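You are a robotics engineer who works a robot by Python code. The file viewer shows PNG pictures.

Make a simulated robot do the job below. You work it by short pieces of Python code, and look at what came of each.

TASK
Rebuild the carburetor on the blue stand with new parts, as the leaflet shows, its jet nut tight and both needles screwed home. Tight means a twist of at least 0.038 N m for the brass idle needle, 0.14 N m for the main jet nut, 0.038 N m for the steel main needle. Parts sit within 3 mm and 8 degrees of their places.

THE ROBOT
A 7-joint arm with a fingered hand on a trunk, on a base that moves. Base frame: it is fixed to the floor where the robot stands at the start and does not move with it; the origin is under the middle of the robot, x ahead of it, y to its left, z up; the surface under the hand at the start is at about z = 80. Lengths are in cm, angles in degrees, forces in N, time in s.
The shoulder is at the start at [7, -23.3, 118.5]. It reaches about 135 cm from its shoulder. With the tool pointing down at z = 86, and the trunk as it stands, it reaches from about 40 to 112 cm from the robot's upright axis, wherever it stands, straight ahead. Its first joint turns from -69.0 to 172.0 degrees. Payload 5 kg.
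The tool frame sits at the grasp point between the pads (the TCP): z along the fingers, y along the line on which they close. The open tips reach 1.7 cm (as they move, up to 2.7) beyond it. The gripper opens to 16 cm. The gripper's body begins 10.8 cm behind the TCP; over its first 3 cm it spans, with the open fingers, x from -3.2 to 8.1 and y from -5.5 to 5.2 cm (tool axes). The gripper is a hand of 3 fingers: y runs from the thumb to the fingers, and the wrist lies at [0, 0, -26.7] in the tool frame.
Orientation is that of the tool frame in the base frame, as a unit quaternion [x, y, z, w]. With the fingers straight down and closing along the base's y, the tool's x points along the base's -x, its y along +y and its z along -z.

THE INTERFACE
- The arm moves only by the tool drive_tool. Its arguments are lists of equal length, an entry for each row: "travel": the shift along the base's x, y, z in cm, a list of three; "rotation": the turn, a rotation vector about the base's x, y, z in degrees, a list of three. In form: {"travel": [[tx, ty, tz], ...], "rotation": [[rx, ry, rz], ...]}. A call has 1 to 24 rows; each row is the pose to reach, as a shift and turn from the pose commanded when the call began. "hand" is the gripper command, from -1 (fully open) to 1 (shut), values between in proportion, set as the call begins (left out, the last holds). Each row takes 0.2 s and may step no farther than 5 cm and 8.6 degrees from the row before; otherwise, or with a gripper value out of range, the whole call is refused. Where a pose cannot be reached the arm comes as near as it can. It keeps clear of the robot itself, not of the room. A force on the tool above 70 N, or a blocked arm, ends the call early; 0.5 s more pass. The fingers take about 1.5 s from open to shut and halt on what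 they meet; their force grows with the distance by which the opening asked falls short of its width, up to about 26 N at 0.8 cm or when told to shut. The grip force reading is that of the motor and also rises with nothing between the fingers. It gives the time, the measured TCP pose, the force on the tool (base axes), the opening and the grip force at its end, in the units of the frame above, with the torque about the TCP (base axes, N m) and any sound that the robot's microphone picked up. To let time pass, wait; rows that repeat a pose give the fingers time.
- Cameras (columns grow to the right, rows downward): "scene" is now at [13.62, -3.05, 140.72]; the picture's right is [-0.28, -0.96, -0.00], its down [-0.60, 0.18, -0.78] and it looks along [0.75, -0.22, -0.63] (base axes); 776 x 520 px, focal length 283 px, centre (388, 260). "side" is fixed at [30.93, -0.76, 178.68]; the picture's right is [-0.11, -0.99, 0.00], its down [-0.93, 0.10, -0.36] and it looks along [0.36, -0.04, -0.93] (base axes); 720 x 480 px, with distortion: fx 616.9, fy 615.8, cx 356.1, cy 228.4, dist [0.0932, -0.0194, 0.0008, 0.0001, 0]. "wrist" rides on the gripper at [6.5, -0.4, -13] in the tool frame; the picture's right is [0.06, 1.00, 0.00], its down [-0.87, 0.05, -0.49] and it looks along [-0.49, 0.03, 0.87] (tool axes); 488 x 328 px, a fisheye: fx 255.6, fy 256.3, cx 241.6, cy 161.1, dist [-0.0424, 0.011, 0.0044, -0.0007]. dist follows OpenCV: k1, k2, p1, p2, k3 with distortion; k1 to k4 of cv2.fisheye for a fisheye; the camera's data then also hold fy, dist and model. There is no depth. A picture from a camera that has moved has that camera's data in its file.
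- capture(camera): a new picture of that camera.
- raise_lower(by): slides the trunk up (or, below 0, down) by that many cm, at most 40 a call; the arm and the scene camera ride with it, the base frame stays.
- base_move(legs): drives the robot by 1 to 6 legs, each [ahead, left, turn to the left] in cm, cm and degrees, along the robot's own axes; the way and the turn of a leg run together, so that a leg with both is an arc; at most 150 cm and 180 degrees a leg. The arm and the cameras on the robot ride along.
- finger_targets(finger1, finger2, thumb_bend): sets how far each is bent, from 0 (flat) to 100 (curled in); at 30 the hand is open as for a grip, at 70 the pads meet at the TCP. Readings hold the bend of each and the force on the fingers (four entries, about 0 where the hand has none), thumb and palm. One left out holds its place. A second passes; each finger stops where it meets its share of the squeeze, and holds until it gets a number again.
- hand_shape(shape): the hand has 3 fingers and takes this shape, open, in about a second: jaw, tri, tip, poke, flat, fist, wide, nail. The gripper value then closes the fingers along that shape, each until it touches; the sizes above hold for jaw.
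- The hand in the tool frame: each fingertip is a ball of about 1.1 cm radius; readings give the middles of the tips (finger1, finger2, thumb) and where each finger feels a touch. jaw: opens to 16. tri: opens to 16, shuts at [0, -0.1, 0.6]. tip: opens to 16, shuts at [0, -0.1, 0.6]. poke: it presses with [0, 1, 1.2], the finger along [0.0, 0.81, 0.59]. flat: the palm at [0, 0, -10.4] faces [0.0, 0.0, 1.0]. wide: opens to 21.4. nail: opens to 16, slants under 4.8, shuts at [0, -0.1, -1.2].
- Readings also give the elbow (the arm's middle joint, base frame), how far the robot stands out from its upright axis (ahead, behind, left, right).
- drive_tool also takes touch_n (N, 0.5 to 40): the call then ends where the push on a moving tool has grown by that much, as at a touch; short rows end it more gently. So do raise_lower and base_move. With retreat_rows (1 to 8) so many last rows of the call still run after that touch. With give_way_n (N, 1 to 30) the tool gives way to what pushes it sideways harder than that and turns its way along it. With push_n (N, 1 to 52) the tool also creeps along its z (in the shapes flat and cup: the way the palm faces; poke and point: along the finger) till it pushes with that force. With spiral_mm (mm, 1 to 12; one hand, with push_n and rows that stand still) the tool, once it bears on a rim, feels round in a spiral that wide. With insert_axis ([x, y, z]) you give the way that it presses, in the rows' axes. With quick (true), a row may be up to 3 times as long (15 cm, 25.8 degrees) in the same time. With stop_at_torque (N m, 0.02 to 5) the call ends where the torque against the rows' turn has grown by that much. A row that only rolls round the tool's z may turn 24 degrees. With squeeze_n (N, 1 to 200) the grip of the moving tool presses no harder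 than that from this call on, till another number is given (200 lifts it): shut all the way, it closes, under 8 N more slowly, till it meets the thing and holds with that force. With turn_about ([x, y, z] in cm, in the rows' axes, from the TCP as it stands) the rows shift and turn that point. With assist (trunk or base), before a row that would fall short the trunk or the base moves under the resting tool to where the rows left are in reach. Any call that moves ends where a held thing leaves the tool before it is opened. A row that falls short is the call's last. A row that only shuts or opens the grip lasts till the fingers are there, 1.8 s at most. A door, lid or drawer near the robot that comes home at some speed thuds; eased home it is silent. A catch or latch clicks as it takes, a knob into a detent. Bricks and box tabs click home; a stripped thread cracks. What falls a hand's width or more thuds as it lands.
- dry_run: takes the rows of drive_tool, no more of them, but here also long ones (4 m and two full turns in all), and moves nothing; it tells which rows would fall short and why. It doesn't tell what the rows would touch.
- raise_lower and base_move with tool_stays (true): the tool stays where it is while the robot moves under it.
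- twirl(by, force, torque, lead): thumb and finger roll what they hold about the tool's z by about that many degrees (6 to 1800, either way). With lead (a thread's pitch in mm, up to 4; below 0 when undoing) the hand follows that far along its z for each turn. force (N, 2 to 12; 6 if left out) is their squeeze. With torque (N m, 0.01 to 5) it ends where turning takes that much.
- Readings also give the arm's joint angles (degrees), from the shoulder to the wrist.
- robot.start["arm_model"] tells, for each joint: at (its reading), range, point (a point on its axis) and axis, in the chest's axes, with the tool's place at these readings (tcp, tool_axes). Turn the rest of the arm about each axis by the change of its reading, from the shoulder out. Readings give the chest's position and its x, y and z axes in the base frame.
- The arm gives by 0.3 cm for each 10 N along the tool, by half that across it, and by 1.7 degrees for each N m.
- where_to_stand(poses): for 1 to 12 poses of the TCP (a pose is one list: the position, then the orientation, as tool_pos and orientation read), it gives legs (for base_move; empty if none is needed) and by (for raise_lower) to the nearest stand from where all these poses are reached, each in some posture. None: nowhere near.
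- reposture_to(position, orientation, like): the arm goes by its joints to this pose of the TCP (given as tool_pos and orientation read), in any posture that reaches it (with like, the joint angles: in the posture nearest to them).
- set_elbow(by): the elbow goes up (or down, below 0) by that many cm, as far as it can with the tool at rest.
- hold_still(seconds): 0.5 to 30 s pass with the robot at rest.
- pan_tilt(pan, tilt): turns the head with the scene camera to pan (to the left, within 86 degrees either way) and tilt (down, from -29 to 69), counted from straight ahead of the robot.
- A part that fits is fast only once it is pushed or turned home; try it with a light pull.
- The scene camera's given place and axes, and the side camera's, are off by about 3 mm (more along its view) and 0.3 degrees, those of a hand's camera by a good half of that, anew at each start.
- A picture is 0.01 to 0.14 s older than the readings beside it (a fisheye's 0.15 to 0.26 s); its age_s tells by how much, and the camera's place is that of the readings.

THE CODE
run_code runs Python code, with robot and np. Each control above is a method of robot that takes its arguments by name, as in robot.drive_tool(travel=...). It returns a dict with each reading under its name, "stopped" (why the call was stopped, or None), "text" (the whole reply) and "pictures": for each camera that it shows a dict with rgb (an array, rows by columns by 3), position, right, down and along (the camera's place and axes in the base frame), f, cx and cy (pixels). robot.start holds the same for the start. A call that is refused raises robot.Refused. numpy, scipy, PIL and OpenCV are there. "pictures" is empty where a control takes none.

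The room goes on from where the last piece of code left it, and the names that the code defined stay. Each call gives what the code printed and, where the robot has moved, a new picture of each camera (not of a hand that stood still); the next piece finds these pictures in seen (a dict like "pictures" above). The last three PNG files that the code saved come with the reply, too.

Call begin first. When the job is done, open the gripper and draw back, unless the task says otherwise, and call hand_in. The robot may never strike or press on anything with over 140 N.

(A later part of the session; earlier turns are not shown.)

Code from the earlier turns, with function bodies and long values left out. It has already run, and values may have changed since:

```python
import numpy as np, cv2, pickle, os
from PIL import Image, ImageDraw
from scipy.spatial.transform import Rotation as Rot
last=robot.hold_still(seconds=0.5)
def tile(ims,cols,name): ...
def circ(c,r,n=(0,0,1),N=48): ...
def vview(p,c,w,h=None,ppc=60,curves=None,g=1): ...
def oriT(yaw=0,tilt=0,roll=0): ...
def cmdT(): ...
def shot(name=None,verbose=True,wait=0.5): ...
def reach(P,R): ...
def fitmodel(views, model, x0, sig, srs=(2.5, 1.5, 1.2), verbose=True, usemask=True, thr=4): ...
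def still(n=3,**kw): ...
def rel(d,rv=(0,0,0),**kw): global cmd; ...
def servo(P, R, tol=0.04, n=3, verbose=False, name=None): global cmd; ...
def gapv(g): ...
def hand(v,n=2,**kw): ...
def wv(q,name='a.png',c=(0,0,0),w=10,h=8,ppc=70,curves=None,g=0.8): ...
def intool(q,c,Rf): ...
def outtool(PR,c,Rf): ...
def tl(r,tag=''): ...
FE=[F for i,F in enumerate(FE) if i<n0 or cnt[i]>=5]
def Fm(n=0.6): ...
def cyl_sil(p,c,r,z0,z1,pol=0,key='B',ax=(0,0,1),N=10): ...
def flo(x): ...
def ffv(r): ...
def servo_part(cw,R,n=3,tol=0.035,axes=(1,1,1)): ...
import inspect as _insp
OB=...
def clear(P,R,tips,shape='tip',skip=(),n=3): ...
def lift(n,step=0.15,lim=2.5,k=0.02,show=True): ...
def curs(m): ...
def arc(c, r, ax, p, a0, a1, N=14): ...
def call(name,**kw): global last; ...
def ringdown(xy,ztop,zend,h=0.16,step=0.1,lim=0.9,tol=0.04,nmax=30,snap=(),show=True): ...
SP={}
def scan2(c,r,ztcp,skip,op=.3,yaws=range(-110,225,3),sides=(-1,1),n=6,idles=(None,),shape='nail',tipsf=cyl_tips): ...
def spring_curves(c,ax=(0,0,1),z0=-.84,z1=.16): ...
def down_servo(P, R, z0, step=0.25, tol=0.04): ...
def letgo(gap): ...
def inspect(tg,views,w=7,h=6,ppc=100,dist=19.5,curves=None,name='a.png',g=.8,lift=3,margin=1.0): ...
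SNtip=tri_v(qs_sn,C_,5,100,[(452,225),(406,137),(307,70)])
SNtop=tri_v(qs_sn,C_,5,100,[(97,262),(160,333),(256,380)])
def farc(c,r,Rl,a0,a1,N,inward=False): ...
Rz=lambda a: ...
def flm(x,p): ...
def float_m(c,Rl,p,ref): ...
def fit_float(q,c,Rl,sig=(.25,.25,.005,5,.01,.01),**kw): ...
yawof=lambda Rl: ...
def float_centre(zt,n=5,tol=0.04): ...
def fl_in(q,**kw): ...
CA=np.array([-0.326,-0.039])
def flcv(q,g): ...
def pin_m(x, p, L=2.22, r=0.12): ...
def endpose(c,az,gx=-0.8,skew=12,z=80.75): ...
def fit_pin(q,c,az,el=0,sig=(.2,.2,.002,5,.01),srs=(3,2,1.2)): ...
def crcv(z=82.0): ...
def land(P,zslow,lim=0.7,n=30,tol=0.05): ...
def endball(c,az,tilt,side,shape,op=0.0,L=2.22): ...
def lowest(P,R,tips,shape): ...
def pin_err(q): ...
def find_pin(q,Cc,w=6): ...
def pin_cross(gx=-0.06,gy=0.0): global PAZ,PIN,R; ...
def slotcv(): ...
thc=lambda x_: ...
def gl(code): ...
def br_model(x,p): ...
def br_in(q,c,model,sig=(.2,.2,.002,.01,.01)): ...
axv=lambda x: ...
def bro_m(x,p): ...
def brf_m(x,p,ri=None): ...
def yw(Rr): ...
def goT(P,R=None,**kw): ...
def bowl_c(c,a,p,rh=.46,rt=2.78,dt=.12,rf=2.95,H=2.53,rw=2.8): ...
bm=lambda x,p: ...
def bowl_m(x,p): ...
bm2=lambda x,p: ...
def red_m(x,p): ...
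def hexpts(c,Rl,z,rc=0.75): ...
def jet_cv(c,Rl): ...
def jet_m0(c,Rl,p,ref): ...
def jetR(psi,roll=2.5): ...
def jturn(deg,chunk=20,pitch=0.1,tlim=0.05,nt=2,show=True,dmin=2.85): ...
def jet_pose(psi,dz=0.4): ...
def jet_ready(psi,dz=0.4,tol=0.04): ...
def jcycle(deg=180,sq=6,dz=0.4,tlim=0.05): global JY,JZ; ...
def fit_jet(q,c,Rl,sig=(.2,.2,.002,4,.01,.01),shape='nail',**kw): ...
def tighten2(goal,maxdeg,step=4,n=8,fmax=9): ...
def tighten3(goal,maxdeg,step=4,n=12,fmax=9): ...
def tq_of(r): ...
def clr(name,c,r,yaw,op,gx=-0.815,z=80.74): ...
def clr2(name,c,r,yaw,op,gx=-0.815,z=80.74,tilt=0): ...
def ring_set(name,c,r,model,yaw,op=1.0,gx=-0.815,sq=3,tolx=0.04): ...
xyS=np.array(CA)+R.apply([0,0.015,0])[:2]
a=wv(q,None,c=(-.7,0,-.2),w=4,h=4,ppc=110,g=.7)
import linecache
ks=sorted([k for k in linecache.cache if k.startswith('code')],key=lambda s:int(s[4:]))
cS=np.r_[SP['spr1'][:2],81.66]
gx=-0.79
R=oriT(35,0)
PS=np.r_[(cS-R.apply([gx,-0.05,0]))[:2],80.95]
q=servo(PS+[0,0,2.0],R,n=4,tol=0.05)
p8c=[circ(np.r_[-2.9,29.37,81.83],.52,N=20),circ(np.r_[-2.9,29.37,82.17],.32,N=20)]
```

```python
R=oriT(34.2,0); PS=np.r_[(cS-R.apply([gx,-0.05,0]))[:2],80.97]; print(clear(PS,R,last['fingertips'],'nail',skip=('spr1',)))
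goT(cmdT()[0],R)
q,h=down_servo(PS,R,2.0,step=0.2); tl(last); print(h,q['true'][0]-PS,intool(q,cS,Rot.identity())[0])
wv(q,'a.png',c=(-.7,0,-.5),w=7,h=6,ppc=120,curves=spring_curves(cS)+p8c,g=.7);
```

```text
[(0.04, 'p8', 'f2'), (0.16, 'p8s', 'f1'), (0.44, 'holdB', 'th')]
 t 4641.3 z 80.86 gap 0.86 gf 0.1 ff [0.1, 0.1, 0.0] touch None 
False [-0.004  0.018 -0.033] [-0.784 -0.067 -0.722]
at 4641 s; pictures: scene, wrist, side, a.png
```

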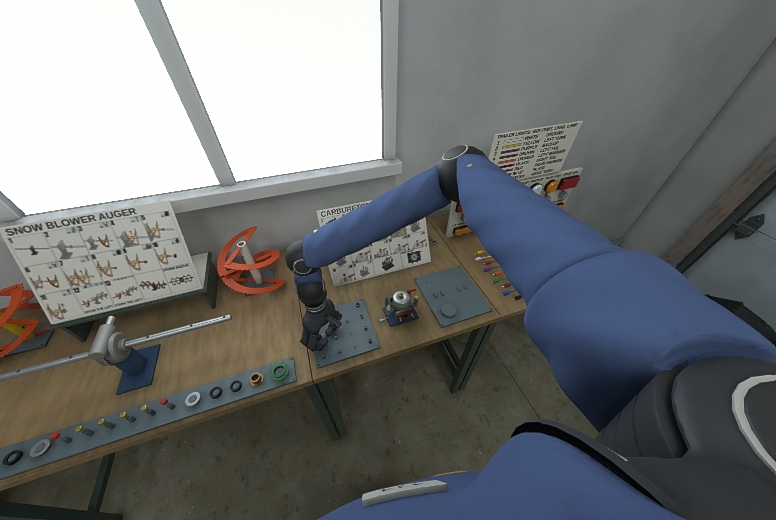

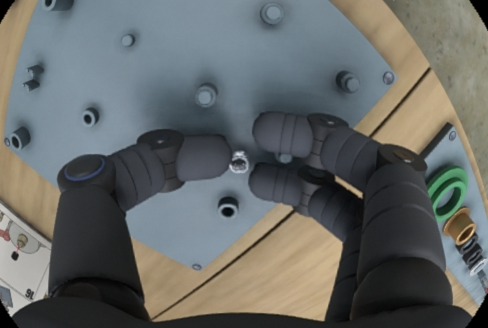

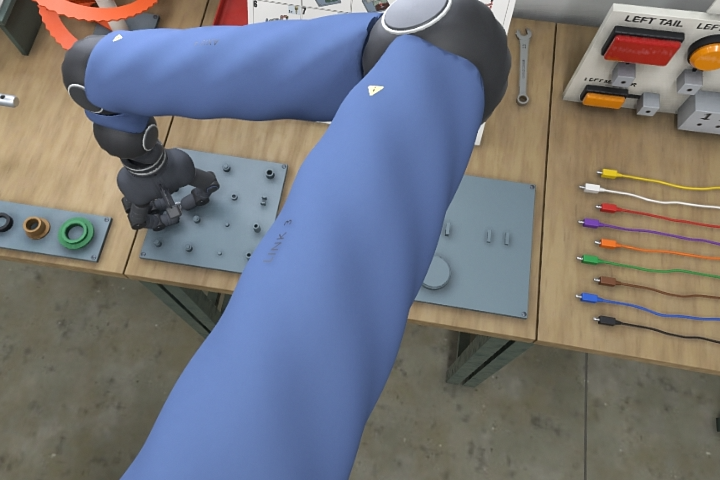

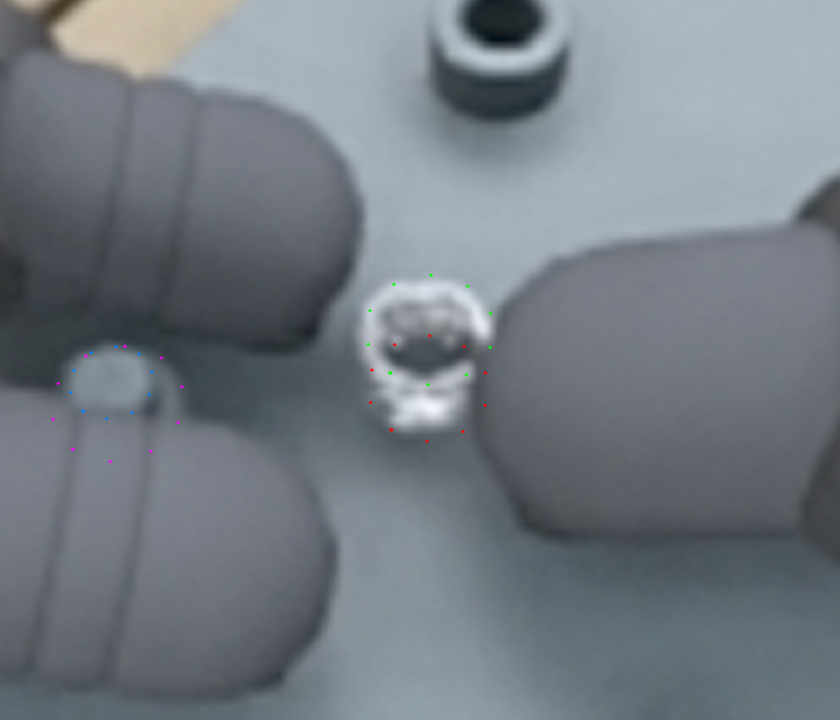

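```python
r=still(10,hand=1,squeeze_n=2.5); tl(r); print(last['fingertips'])
q=shot(verbose=False); ims=[wv(q,None,c=(-.7,0,-.6),w=4,h=4,ppc=110,curves=spring_curves(cS),g=.7)]
r=still(4,hand=1,squeeze_n=5.5); tl(r); print(last['fingertips'])
q=shot(verbose=False); ims.append(wv(q,None,c=(-.7,0,-.6),w=4,h=4,ppc=110,curves=spring_curves(cS),g=.7))
GT=intool(q,cS,Rot.identity()); print(GT[0])
for i in range(3): r=rel((0,0,0.15)); tl(r)
q=shot('sp2'); tl(last); cc,Rl=outtool(q['true'],*GT)
ims.append(wv(q,None,c=(-.7,0,-.6),w=4,h=4,ppc=110,curves=spring_curves(cc),g=.7)); tile(ims,3,'a.png')
```

```text
t 4643.8 z 80.88 gap 0.05 gf 2.9 ff [0.1, 2.7, 2.8] touch [None, [-1.1, 0.52, -0.6], [-0.61, -0.47, -0.45]] 
[[1.48, 0.85, -1.17], [-1.5, 1.1, -1.12], [-0.03, -1.34, -1.34]]
 t 4645.2 z 80.87 gap 0.04 gf 5.4 ff [0.0, 4.9, 5.0] touch [None, [-0.95, 0.54, -0.41], [-0.55, -0.51, -0.37]] 
[[1.52, 0.78, -1.33], [-1.5, 1.1, -1.12], [-0.03, -1.34, -1.34]]
[-0.775 -0.063 -0.719]
 t 4646.2 z 81.04 gap 0.02 gf 5.6 ff [0.0, 4.8, 4.8] touch [None, [-0.98, 0.53, -0.37], [-0.58, -0.5, -0.37]] 
 t 4646.7 z 81.25 gap 0.02 gf 5.3 ff [0.0, 4.8, 4.8] touch [None, [-0.97, 0.49, -0.35], [-0.6, -0.49, -0.42]] 
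 t 4647.4 z 81.43 gap 0.02 gf 5.5 ff [0.0, 4.9, 4.8] touch [None, [-0.97, 0.46, -0.35], [-0.61, -0.5, -0.36]] 
loc [-1.504 27.455 81.395] ypr [34.21  0.01  0.12] n 10 sd [0.016 0.013 0.023] d [ 0.01  -0.007  0.017]
 t 4647.9 z 81.42 gap 0.02 gf 4.7 ff [0.1, 4.8, 4.8] touch [None, [-0.91, 0.57, -0.38], [-0.6, -0.48, -0.42]]
at 4648 s; pictures: scene, wrist, side, a.png
```

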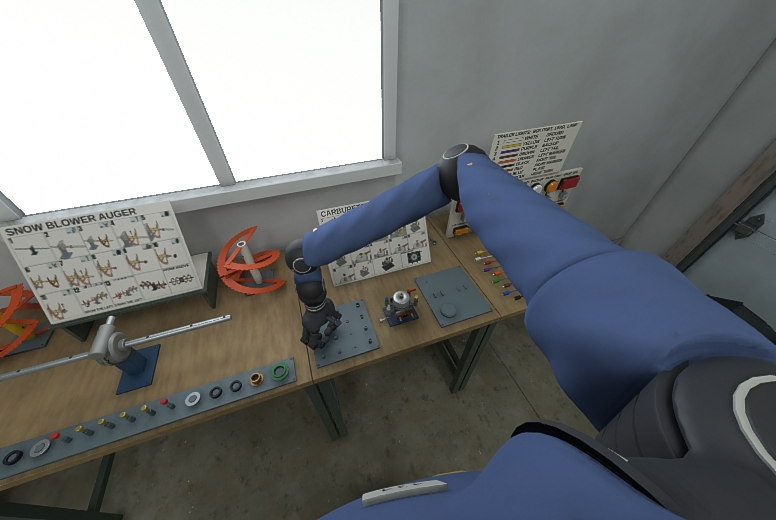

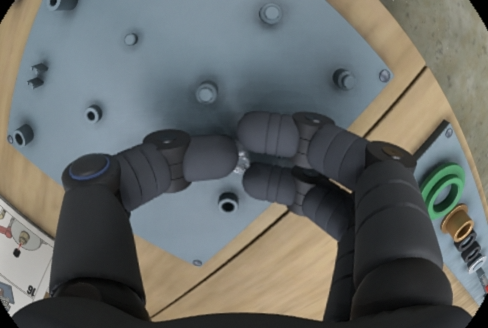

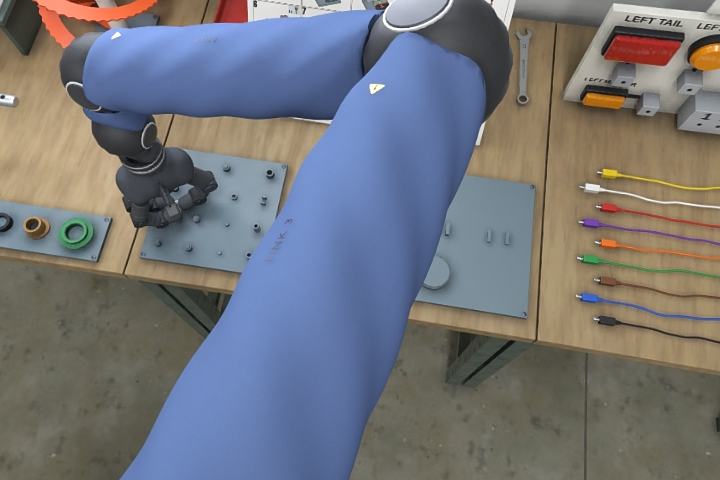

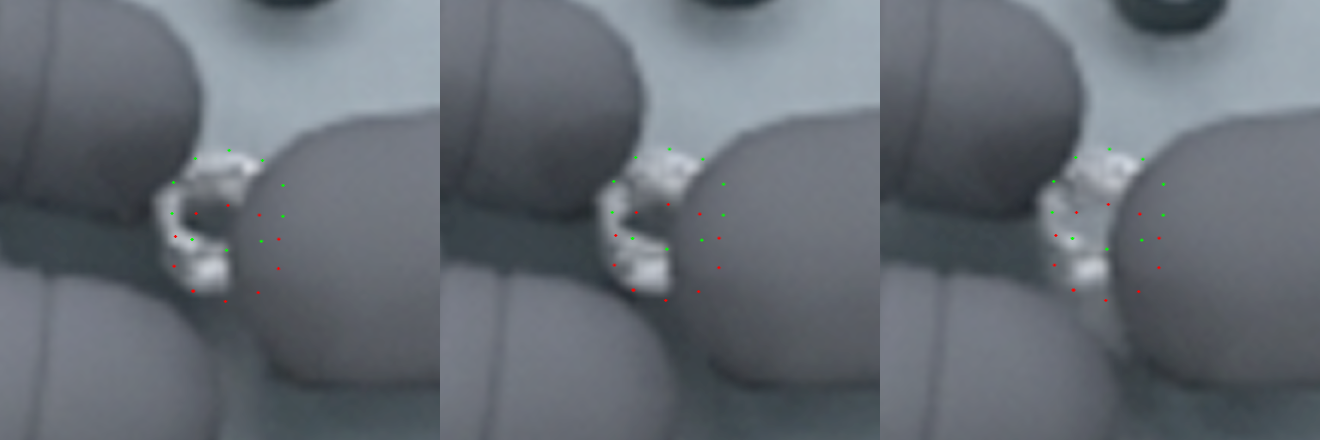

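```python
lift(4,0.3); lift(2,1.0); OB.pop('spr1')
GT=(np.array([-0.78,0.03,-0.72]),GT[1])
goT(np.r_[cmdT()[0][:2],90],step=1.5); q=shot(verbose=False); cc,Rl=outtool(q['true'],*GT)
ims=[wv(q,None,c=(-.78,0,-.4),w=2.6,h=2.6,ppc=170,curves=spring_curves(cc),g=.7)]
R=oriT(50,0); goT(np.r_[-2,12,94.5],R,step=1.5,rstep=6); q=shot(verbose=False); cc,Rl=outtool(q['true'],*GT)
ims.append(wv(q,None,c=(-.78,0,-.4),w=2.6,h=2.6,ppc=170,curves=spring_curves(cc),g=.7))
goT(np.r_[(np.r_[CA,0]-R.apply(GT[0]))[:2],94.5],R,step=1.5,rstep=6)
q=servo_part(np.r_[xyS,91.47+0.84+0.7],R); cc,Rl=outtool(q['true'],*GT)
ims.append(wv(q,None,c=(-.78,0,-.4),w=2.6,h=2.6,ppc=170,curves=spring_curves(cc),g=.7)); tile(ims,3,'a.png'); tl(last)
```

```text
0 [-1.7  27.49 81.67] F [-0.   0.1 -0.2] [0.1 4.9 4.7] gap 0.02   
1 [-1.51 27.31 82.  ] F [-0.5  0.3 -0.3] [0.1 4.7 4.8] gap 0.02   
2 [-1.48 27.43 82.19] F [-0.1 -0.   0.2] [0.  4.9 4.8] gap 0.02   
3 [-1.52 27.31 82.57] F [ 0.1 -0.2 -0.4] [0.  4.8 4.8] gap 0.02   
0 [-1.68 27.43 83.59] F [ 0.2 -0.2 -0.1] [0.1 4.8 4.6] gap 0.02   
1 [-1.58 27.56 84.73] F [-0.4 -0.1  0.2] [0.  4.7 4.8] gap 0.02   
  part [-0.368 -0.145 93.078] n 56
  part [-0.324 -0.121 93.027] n 58
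  part [-0.339  0.038 92.968] n 51
  part [-0.325 -0.039 93.024] n 56
 t 4668.1 z 92.27 gap 0.01 gf 6.0 ff [0.1, 5.0, 5.0] touch [None, [-0.97, 0.48, -0.3], [-0.53, -0.49, -0.46]]
at 4668 s; pictures: scene, wrist, side, a.png
```

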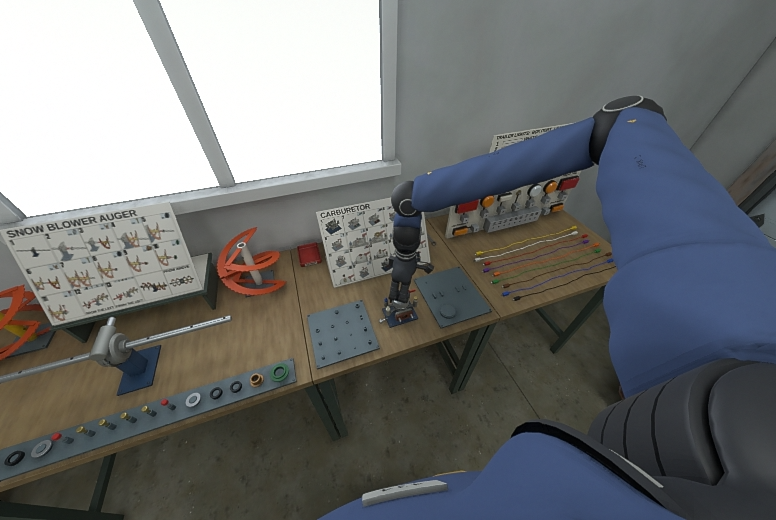

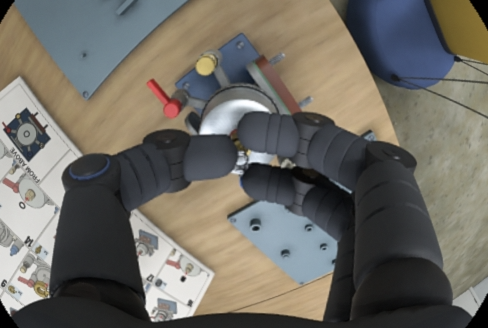

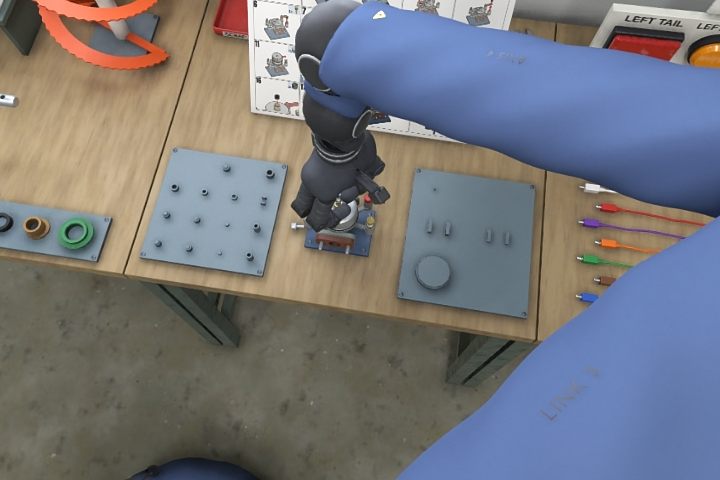

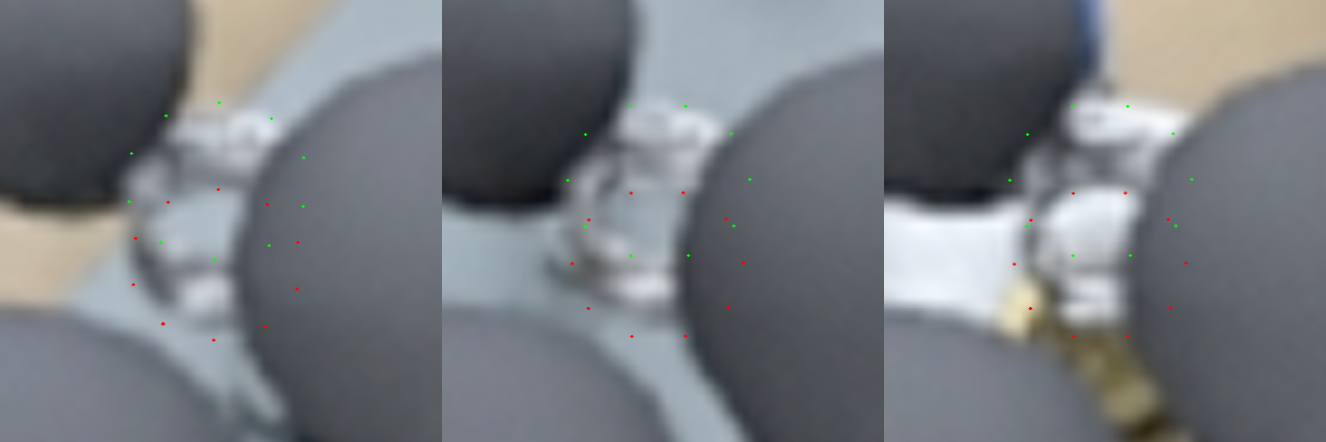

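```python
goT(np.r_[cmdT()[0][:2],94.5]); goT(np.r_[-0.5,13,94.5],R,step=1.5)
ims=[]
for i in range(4):
    q=shot(verbose=False); cc,Rl=outtool(q['true'],*GT); ims.append(wv(q,None,c=(-.78,0,-.4),w=2.2,h=2.2,ppc=160,curves=spring_curves(cc),g=.7)); print(last['time'],last['fingertips'],last['touch'],ffv(last))
    call('hold_still',seconds=1.5)
tile(ims,4,'a.png')
```

```text
4671.7 [[1.46, 0.72, -1.28], [-1.52, 1.23, -1.17], [0.01, -1.26, -1.3]] [None, [-0.9, 0.52, -0.38], [-0.63, -0.49, -0.4]] [0.  4.7 4.9]
4673.7 [[1.46, 0.72, -1.28], [-1.52, 1.23, -1.17], [0.01, -1.26, -1.3]] [None, [-0.87, 0.48, -0.38], [-0.57, -0.49, -0.43]] [0.1 4.7 5. ]
4675.7 [[1.46, 0.72, -1.28], [-1.52, 1.23, -1.17], [0.01, -1.26, -1.3]] [None, [-0.92, 0.51, -0.39], [-0.64, -0.57, -0.39]] [0.  4.8 4.9]
4677.8 [[1.46, 0.72, -1.28], [-1.52, 1.23, -1.17], [0.01, -1.26, -1.3]] [None, [-0.86, 0.51, -0.35], [-0.6, -0.59, -0.42]] [0.  4.7 4.9]
at 4679 s; pictures: scene, wrist, side, a.png
```

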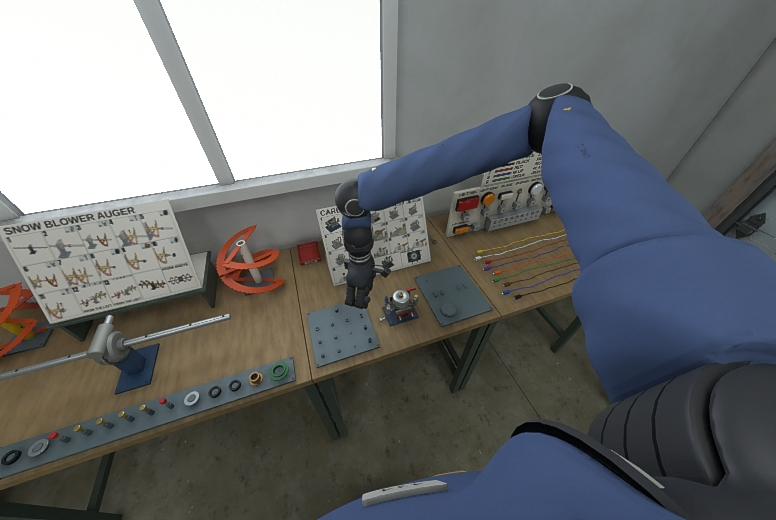

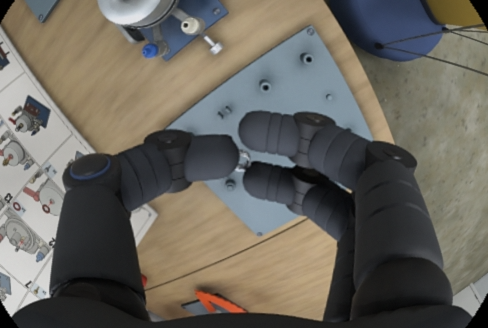

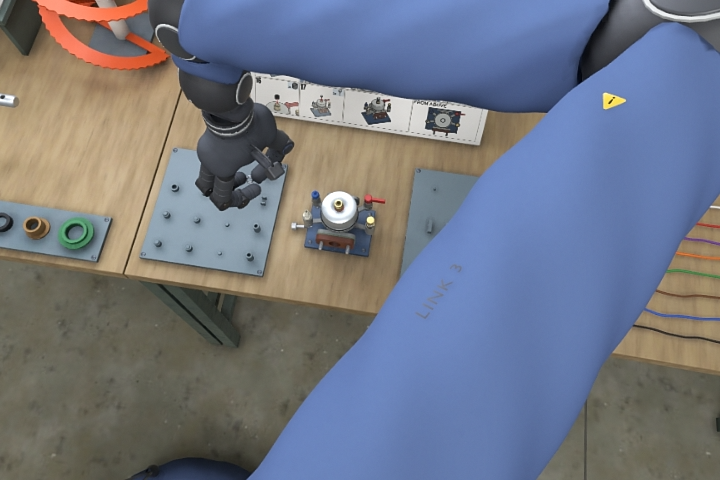

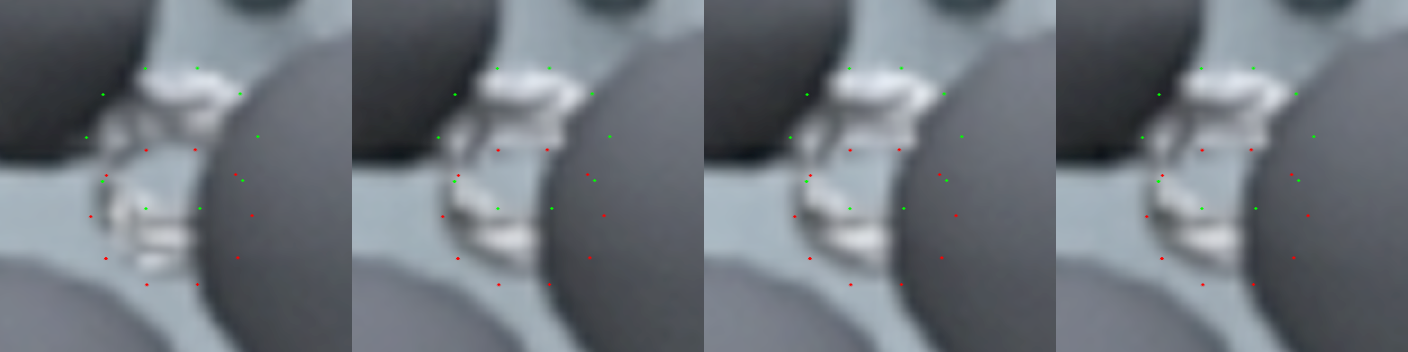

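```python
GT=(np.array([-0.78,-0.015,-0.72]),GT[1])
goT(np.r_[(np.r_[CA,0]-R.apply(GT[0]))[:2],94.5],R,step=1.5,rstep=6)
q=servo_part(np.r_[xyS,91.47+0.84+0.6],R)
q,why,ims=ringdown(xyS,91.47,92.1,h=0.84,step=0.08); print(why); tl(last); tile(ims[-15:],5,'a.png')
```

```text
part [-0.339 -0.146 92.857] n 56
  part [-0.295 -0.003 92.932] n 54
  part [-0.376 -0.044 92.981] n 55
  part [-0.339 -0.024 92.937] n 54
0 e [-0.05  0.  ] z 92.71 F [0.2 0.1 0.2] [0.  4.7 4.7] 
1 e [0.   0.04] z 92.56 F [-0.1 -0.1  0. ] [0.1 4.7 4.7] 
2 e [ 0.01 -0.03] z 92.4 F [ 0.3 -0.1 -0.3] [0.  4.6 4.7] 
3 e [ 0.04 -0.02] z 92.35 F [-1.  -0.8  0.5] [0.1 4.6 4.6] 
4 e [0.01 0.03] z 92.32 F [ 0.2 -1.3  0.8] [0.1 4.1 5.2] 
5 e [0.04 0.04] z 92.29 F [ 0.  -0.5  0.7] [0.  4.3 4.8] 
6 e [ 0.06 -0.03] z 92.14 F [0.1 0.1 0.1] [0.  4.6 4.7] 
7 e [-0.03 -0.03] z 92.13 F [ 1.2 -0.1  1.7] [0.  4.3 5.6] 
force
 t 4696.0 z 91.4 gap 0.0 gf 5.5 ff [0.0, 4.3, 5.6] touch [None, [-0.85, 0.44, -0.18], [-0.72, -0.47, -0.33]]
at 4696 s; pictures: scene, wrist, side, a.png
```

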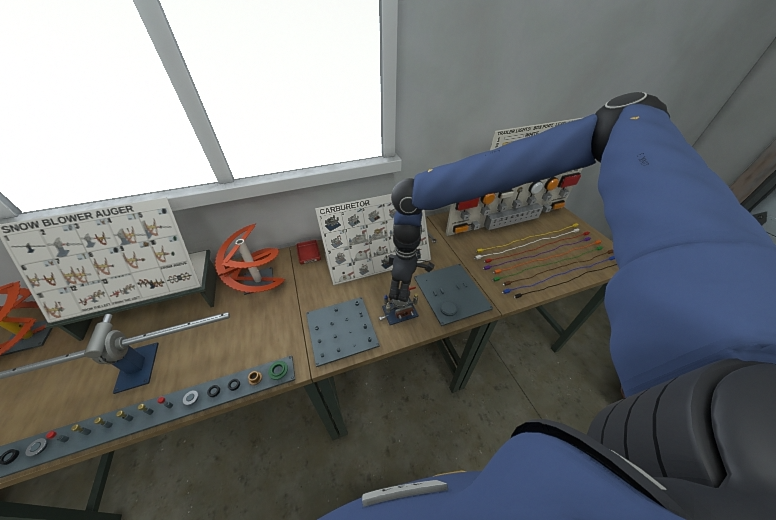

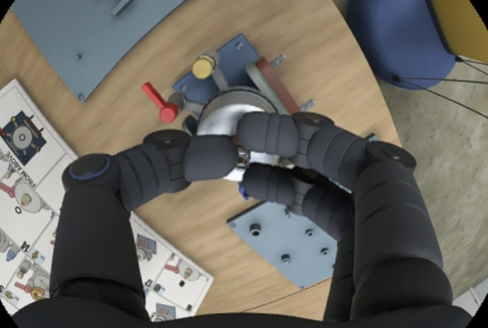

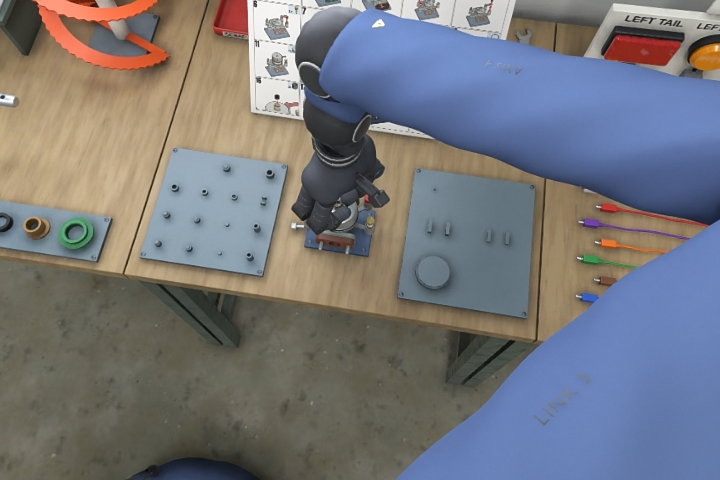

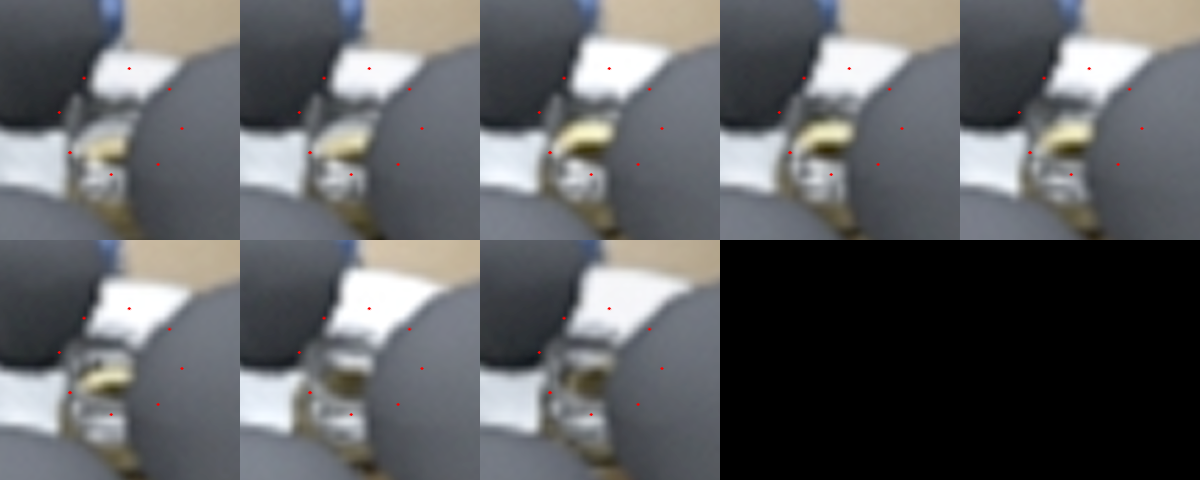

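```python
rel((0.03,0,0)); print('c',Fm(1).round(1),ffv(last))
for d in [(0.1,0,0),(-0.2,0,0),(0.1,0.1,0),(0,-0.2,0),(0,0.1,0)]:
    rel(d); F=Fm(1); q=shot(verbose=False,wait=0); c=outtool(q['true'],*GT)[0]; print(d,F.round(1),ffv(last),(c-np.r_[xyS,0]).round(2))
wv(q,'a.png',c=(-.78,0,-.3),w=3,h=3,ppc=160,g=.7);
```

```text
c [1.8 0.2 1.7] [0.1 4.2 5.7]
(0.1, 0, 0) [-0.1  0.2  1.4] [0.  5.  4.8] [ 0.   -0.06 92.12]
(-0.2, 0, 0) [2.  1.3 1.4] [0.  4.7 5.4] [-0.03 -0.07 92.13]
(0.1, 0.1, 0) [ 0.4 -0.5  1.5] [0.1 4.9 5. ] [-0.   -0.01 92.12]
(0, -0.2, 0) [-0.1  1.2  1.5] [0.  5.2 4.4] [ 0.02 -0.09 92.12]
(0, 0.1, 0) [-0.1 -0.4  1.6] [0.  5.  4.9] [ 0.05 -0.06 92.13]
at 4705 s; pictures: scene, wrist, side, a.png
```

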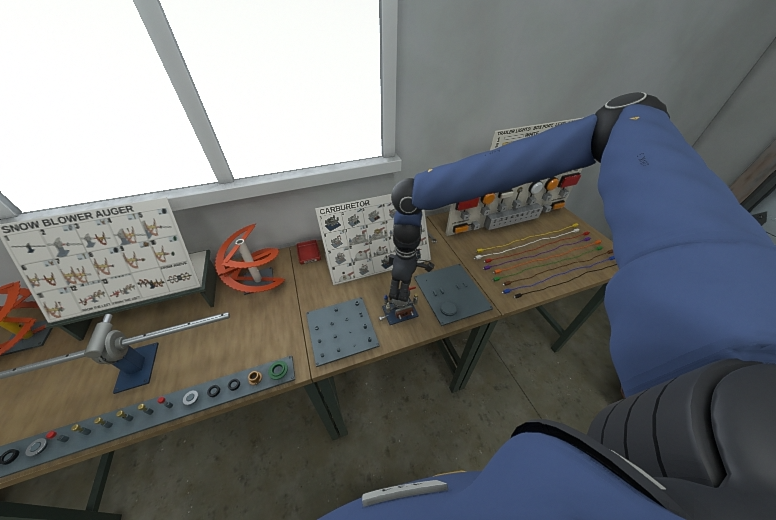

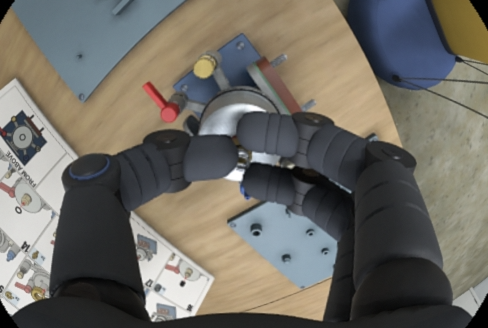

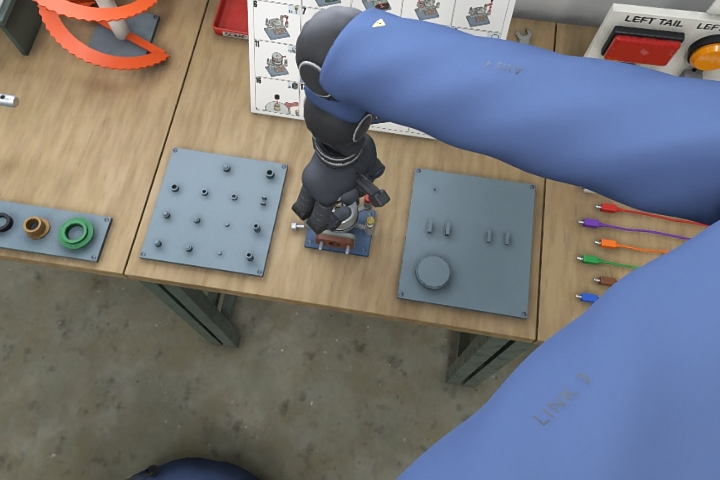

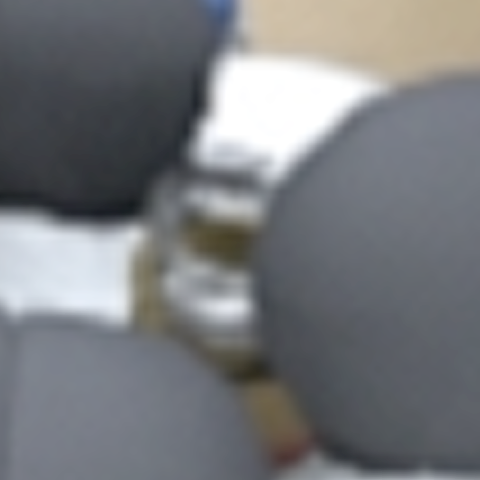

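```python
rr=hand(1,3,squeeze_n=1.5); print(Fm(.6).round(1),ffv(last)); letgo(1.3); tl(last)
q=shot(verbose=False); a=wv(q,None,c=(-.7,0,-.2),w=4,h=4,ppc=110,g=.7)
lift(4,0.4); lift(3,1.0); OB['jetS']=(CA[0],CA[1],.53,92.3)
qs=inspect(np.r_[CA,91.3],[(50,30),(140,30)],w=4,h=4,ppc=110,curves=spring_curves(np.r_[CA,92.1]),dist=18,name='b.png')
Image.fromarray(a).save('a.png')
```

```text
[-0.8  0.6  1.2] [0.  2.8 2.5]
 t 4708.3 z 91.45 gap 1.29 gf 0.1 ff [0.0, 0.0, 0.1] touch None 
0 [-0.7  -0.79 91.6 ] F [ 0.  -0.3 -0. ] [0.  0.1 0. ] gap 1.29   
1 [-0.87 -0.78 92.14] F [-0.2  0.3 -0.2] [0.  0.  0.1] gap 1.29   
2 [-0.8  -0.68 92.5 ] F [0.1 0.3 0.6] [0. 0. 0.] gap 1.29   
3 [-0.85 -0.7  92.8 ] F [ 0.3  0.4 -0.3] [0.  0.  0.1] gap 1.29   
0 [-0.91 -0.59 93.88] F [-0.3 -0.4  0.4] [0.1 0.  0.1] gap 1.29   
1 [-0.92 -0.67 95.01] F [ 0.3  0.4 -0.1] [0.1 0.1 0.1] gap 1.29   
2 [-0.92 -0.59 95.85] F [-0.1  0.1  0.2] [0. 0. 0.] gap 1.29
at 4725 s; pictures: scene, wrist, side, b.png, a.png
```

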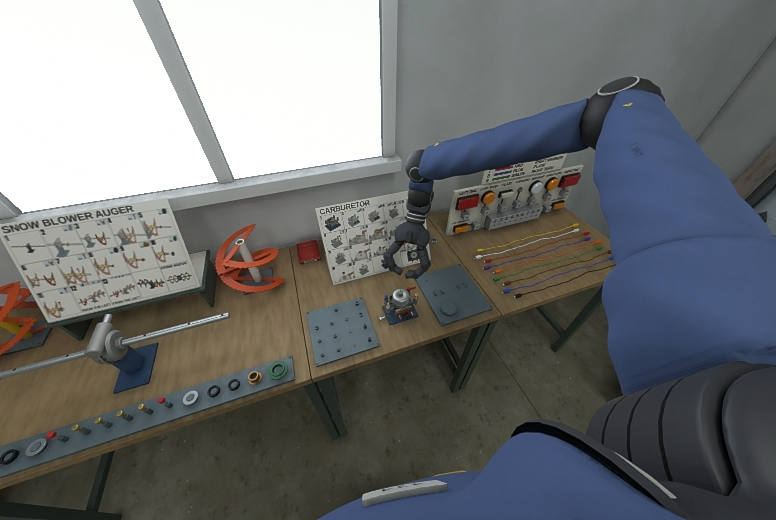

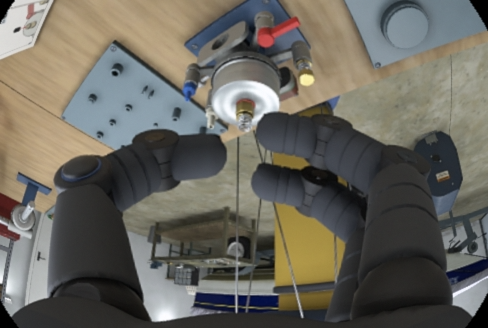

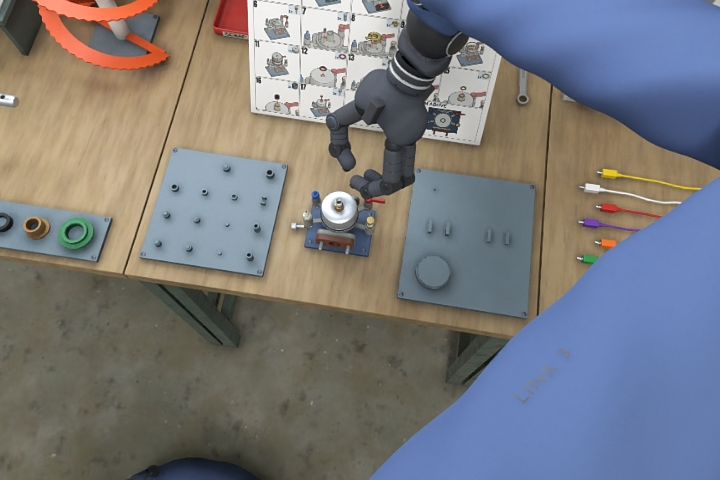

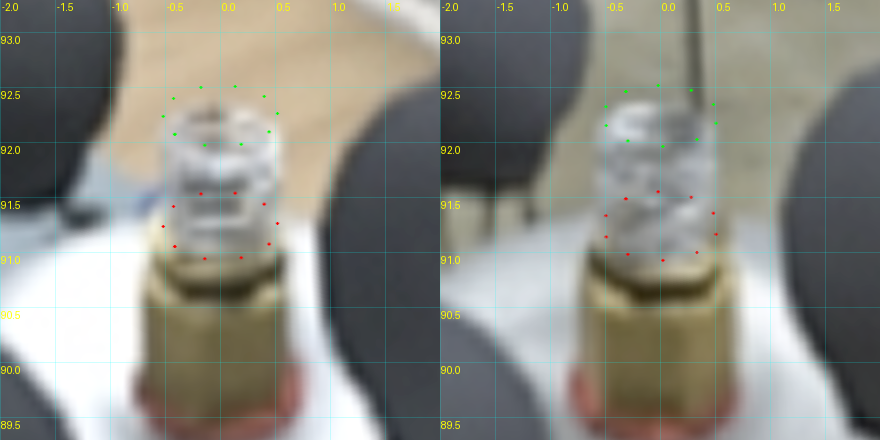

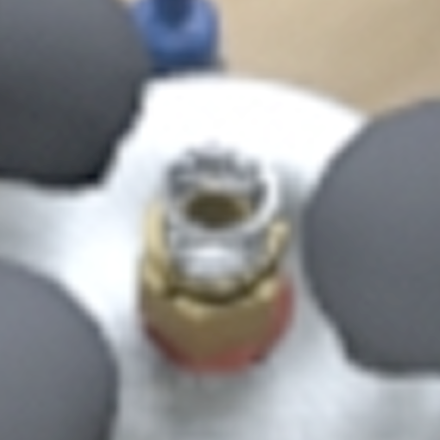

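```python
print(SNtop,SNtip)
goT(np.r_[cmdT()[0][:2],99],oriT(130,0)); goT(np.r_[-2,10,97],oriT(30,0))
mid=(np.array(SNtop)+np.array(SNtip))/2
qsN=inspect(mid,[(-10,-10),(-80,-20),(-90,15)],w=6,h=6,ppc=90,dist=21)
```

```text
[-1.318  8.03  80.812] [-1.     4.661 81.195]
at 4745 s; pictures: scene, wrist, side, a.png
```

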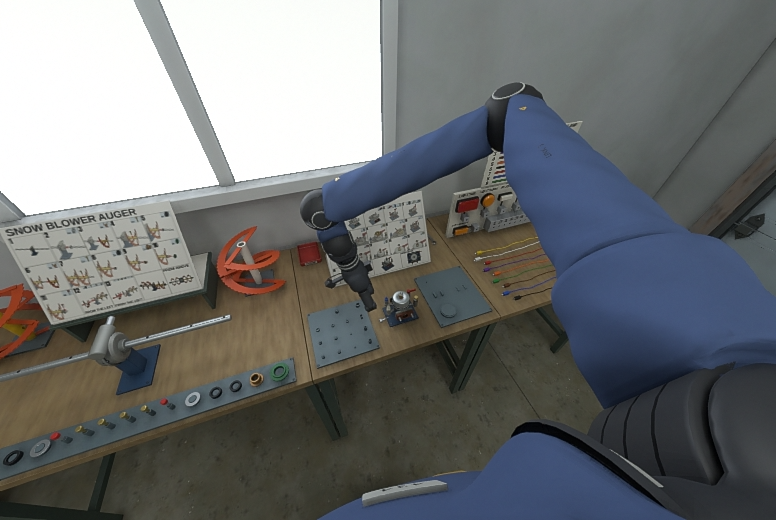

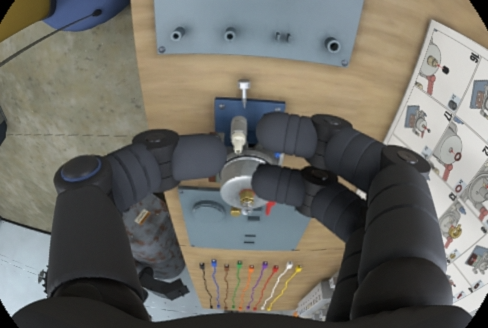

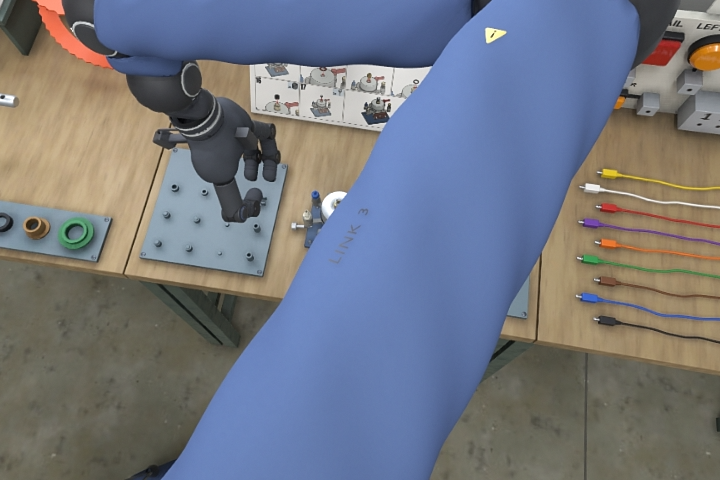

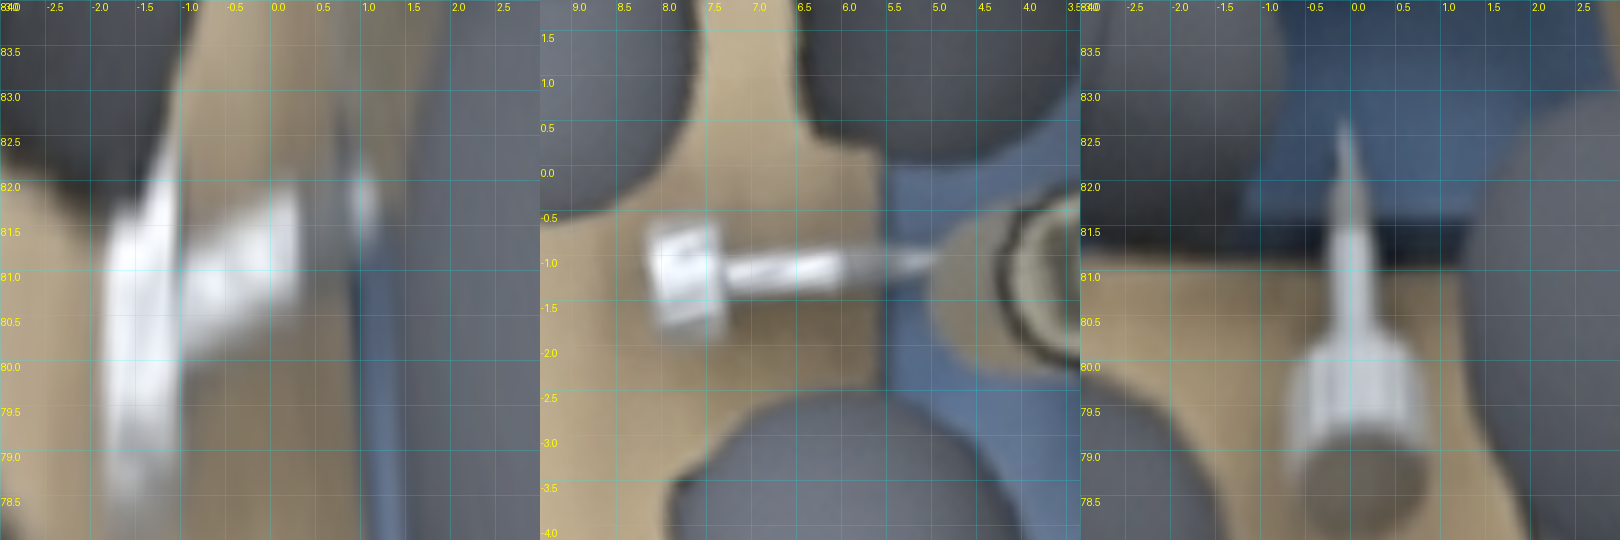

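```python
def Rax(a):
    a=np.array(a,float)/np.linalg.norm(a); w=np.cross([0,0,1],a); s=np.linalg.norm(w); return Rot.from_rotvec(w/max(s,1e-9)*np.arctan2(s,a[2]))
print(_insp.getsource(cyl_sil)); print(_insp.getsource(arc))
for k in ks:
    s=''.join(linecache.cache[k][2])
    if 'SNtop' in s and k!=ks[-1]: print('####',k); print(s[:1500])
for yaw in range(-110,230,20):
    print(yaw,[ (lambda r:(r[0].round(0).tolist(),bool(r[1]),round(float(r[2]))))(reach(np.r_[CA,95],oriT(yaw,t))) for t in (-90,)])
```

```text
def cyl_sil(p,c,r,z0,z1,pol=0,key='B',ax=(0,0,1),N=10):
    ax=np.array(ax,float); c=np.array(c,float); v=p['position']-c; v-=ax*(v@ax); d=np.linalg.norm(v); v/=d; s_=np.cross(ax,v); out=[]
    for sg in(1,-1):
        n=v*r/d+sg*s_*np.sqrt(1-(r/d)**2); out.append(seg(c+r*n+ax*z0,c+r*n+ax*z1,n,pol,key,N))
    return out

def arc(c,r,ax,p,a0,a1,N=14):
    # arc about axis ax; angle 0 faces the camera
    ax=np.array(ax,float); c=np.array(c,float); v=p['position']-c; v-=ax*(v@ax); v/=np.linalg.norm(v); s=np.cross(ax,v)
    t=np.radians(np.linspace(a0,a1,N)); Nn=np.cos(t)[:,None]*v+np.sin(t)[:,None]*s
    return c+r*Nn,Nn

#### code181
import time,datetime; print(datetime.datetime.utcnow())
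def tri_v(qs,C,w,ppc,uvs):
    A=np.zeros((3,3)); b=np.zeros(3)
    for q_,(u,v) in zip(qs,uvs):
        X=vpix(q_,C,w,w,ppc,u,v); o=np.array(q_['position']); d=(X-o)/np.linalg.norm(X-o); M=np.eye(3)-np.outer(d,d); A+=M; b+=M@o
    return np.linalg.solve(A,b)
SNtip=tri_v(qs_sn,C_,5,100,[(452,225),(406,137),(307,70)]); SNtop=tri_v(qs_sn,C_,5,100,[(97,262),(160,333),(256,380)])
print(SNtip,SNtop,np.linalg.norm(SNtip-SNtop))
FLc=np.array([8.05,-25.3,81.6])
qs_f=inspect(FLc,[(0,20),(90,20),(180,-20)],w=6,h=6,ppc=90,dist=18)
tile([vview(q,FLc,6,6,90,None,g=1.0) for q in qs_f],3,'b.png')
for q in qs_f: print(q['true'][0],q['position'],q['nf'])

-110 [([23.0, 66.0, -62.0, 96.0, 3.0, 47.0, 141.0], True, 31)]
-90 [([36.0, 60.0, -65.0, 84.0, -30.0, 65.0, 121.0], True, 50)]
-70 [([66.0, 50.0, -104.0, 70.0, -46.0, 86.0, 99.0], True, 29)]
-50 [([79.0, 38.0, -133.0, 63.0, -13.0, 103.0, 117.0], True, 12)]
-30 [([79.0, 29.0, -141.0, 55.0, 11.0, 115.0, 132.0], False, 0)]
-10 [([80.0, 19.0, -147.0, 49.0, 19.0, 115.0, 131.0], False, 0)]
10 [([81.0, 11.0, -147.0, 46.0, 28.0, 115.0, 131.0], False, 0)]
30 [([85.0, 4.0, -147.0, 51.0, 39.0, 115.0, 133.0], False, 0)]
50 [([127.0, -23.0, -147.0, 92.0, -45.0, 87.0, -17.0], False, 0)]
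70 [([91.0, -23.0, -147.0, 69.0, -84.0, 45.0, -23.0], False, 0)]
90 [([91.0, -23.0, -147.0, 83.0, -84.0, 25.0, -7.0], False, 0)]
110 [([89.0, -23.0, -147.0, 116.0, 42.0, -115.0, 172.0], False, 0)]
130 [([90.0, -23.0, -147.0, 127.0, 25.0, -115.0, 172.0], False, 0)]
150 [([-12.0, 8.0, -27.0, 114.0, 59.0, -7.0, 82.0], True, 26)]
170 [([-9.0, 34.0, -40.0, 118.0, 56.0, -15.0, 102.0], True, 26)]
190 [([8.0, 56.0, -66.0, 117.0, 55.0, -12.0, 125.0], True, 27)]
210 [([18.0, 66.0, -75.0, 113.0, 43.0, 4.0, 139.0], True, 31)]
at 4745 s; pictures: none, as the robot has not moved
```

```python
SR,SHh,SL,Sr=.72,.8,3.45,.24
def sn_m(c,a,p,key='yel',pol=1,shank=(-1.6,-.55),head=True):
    c=np.array(c,float); a=np.array(a,float)/np.linalg.norm(a); m=[]
    if head:
        m+=cyl_sil(p,c,SR,-.33,.33,pol,key,a,6)
        s=np.sign((np.array(p['position'])-c)@a)
        m.append(arc(c+a*.4*s,SR,a,p,110,250,14)[0:1]+(None,)); P_=m.pop()[0]
        def rim(z,a0,a1):
            P,N=arc(c+a*z,SR,a,p,a0,a1,14); return P,N,pol,key
        m.append(rim(.4*s,110,250)); m.append(rim(-.4*s,-70,-28)); m.append(rim(-.4*s,28,70))
    m+=cyl_sil(p,c,Sr,shank[0],shank[1],pol,key,a,8)
    return m
def sn_cv(c,a,p):
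    c=np.array(c,float); a=np.array(a,float)/np.linalg.norm(a); tip=c-a*(SL-.4)
    return [circ(c+a*.4,SR,a,N=24),circ(c-a*.4,SR,a,N=24),circ(c-a*1.7,Sr,a,N=12),circ(tip,.03,a,N=8)]+curs(cyl_sil(p,c,Sr,-2.1,-.4,0,'g',a,4))
def dirv(az,el): az,el=np.radians([az,el]); return np.array([np.cos(az)*np.cos(el),np.sin(az)*np.cos(el),np.sin(el)])
xN=fitmodel(qsN,lambda x,p:sn_m(x[:3],dirv(x[3],x[4]),p),[-1.27,7.7,80.78,95.4,-6.5],[.2,.2,.03,5,3],(2.5,1.5,1.2))
ims=[vview(q_,xN[:3]-dirv(*xN[3:])*1.2,5,5,100,sn_cv(xN[:3],dirv(*xN[3:]),q_),g=.9) for q_ in qsN]; tile(ims,3,'a.png')
```

```text
fit [-1.272  7.67  80.692 95.916 -8.024] n 176 med 0.2
at 4745 s; pictures: a.png
```

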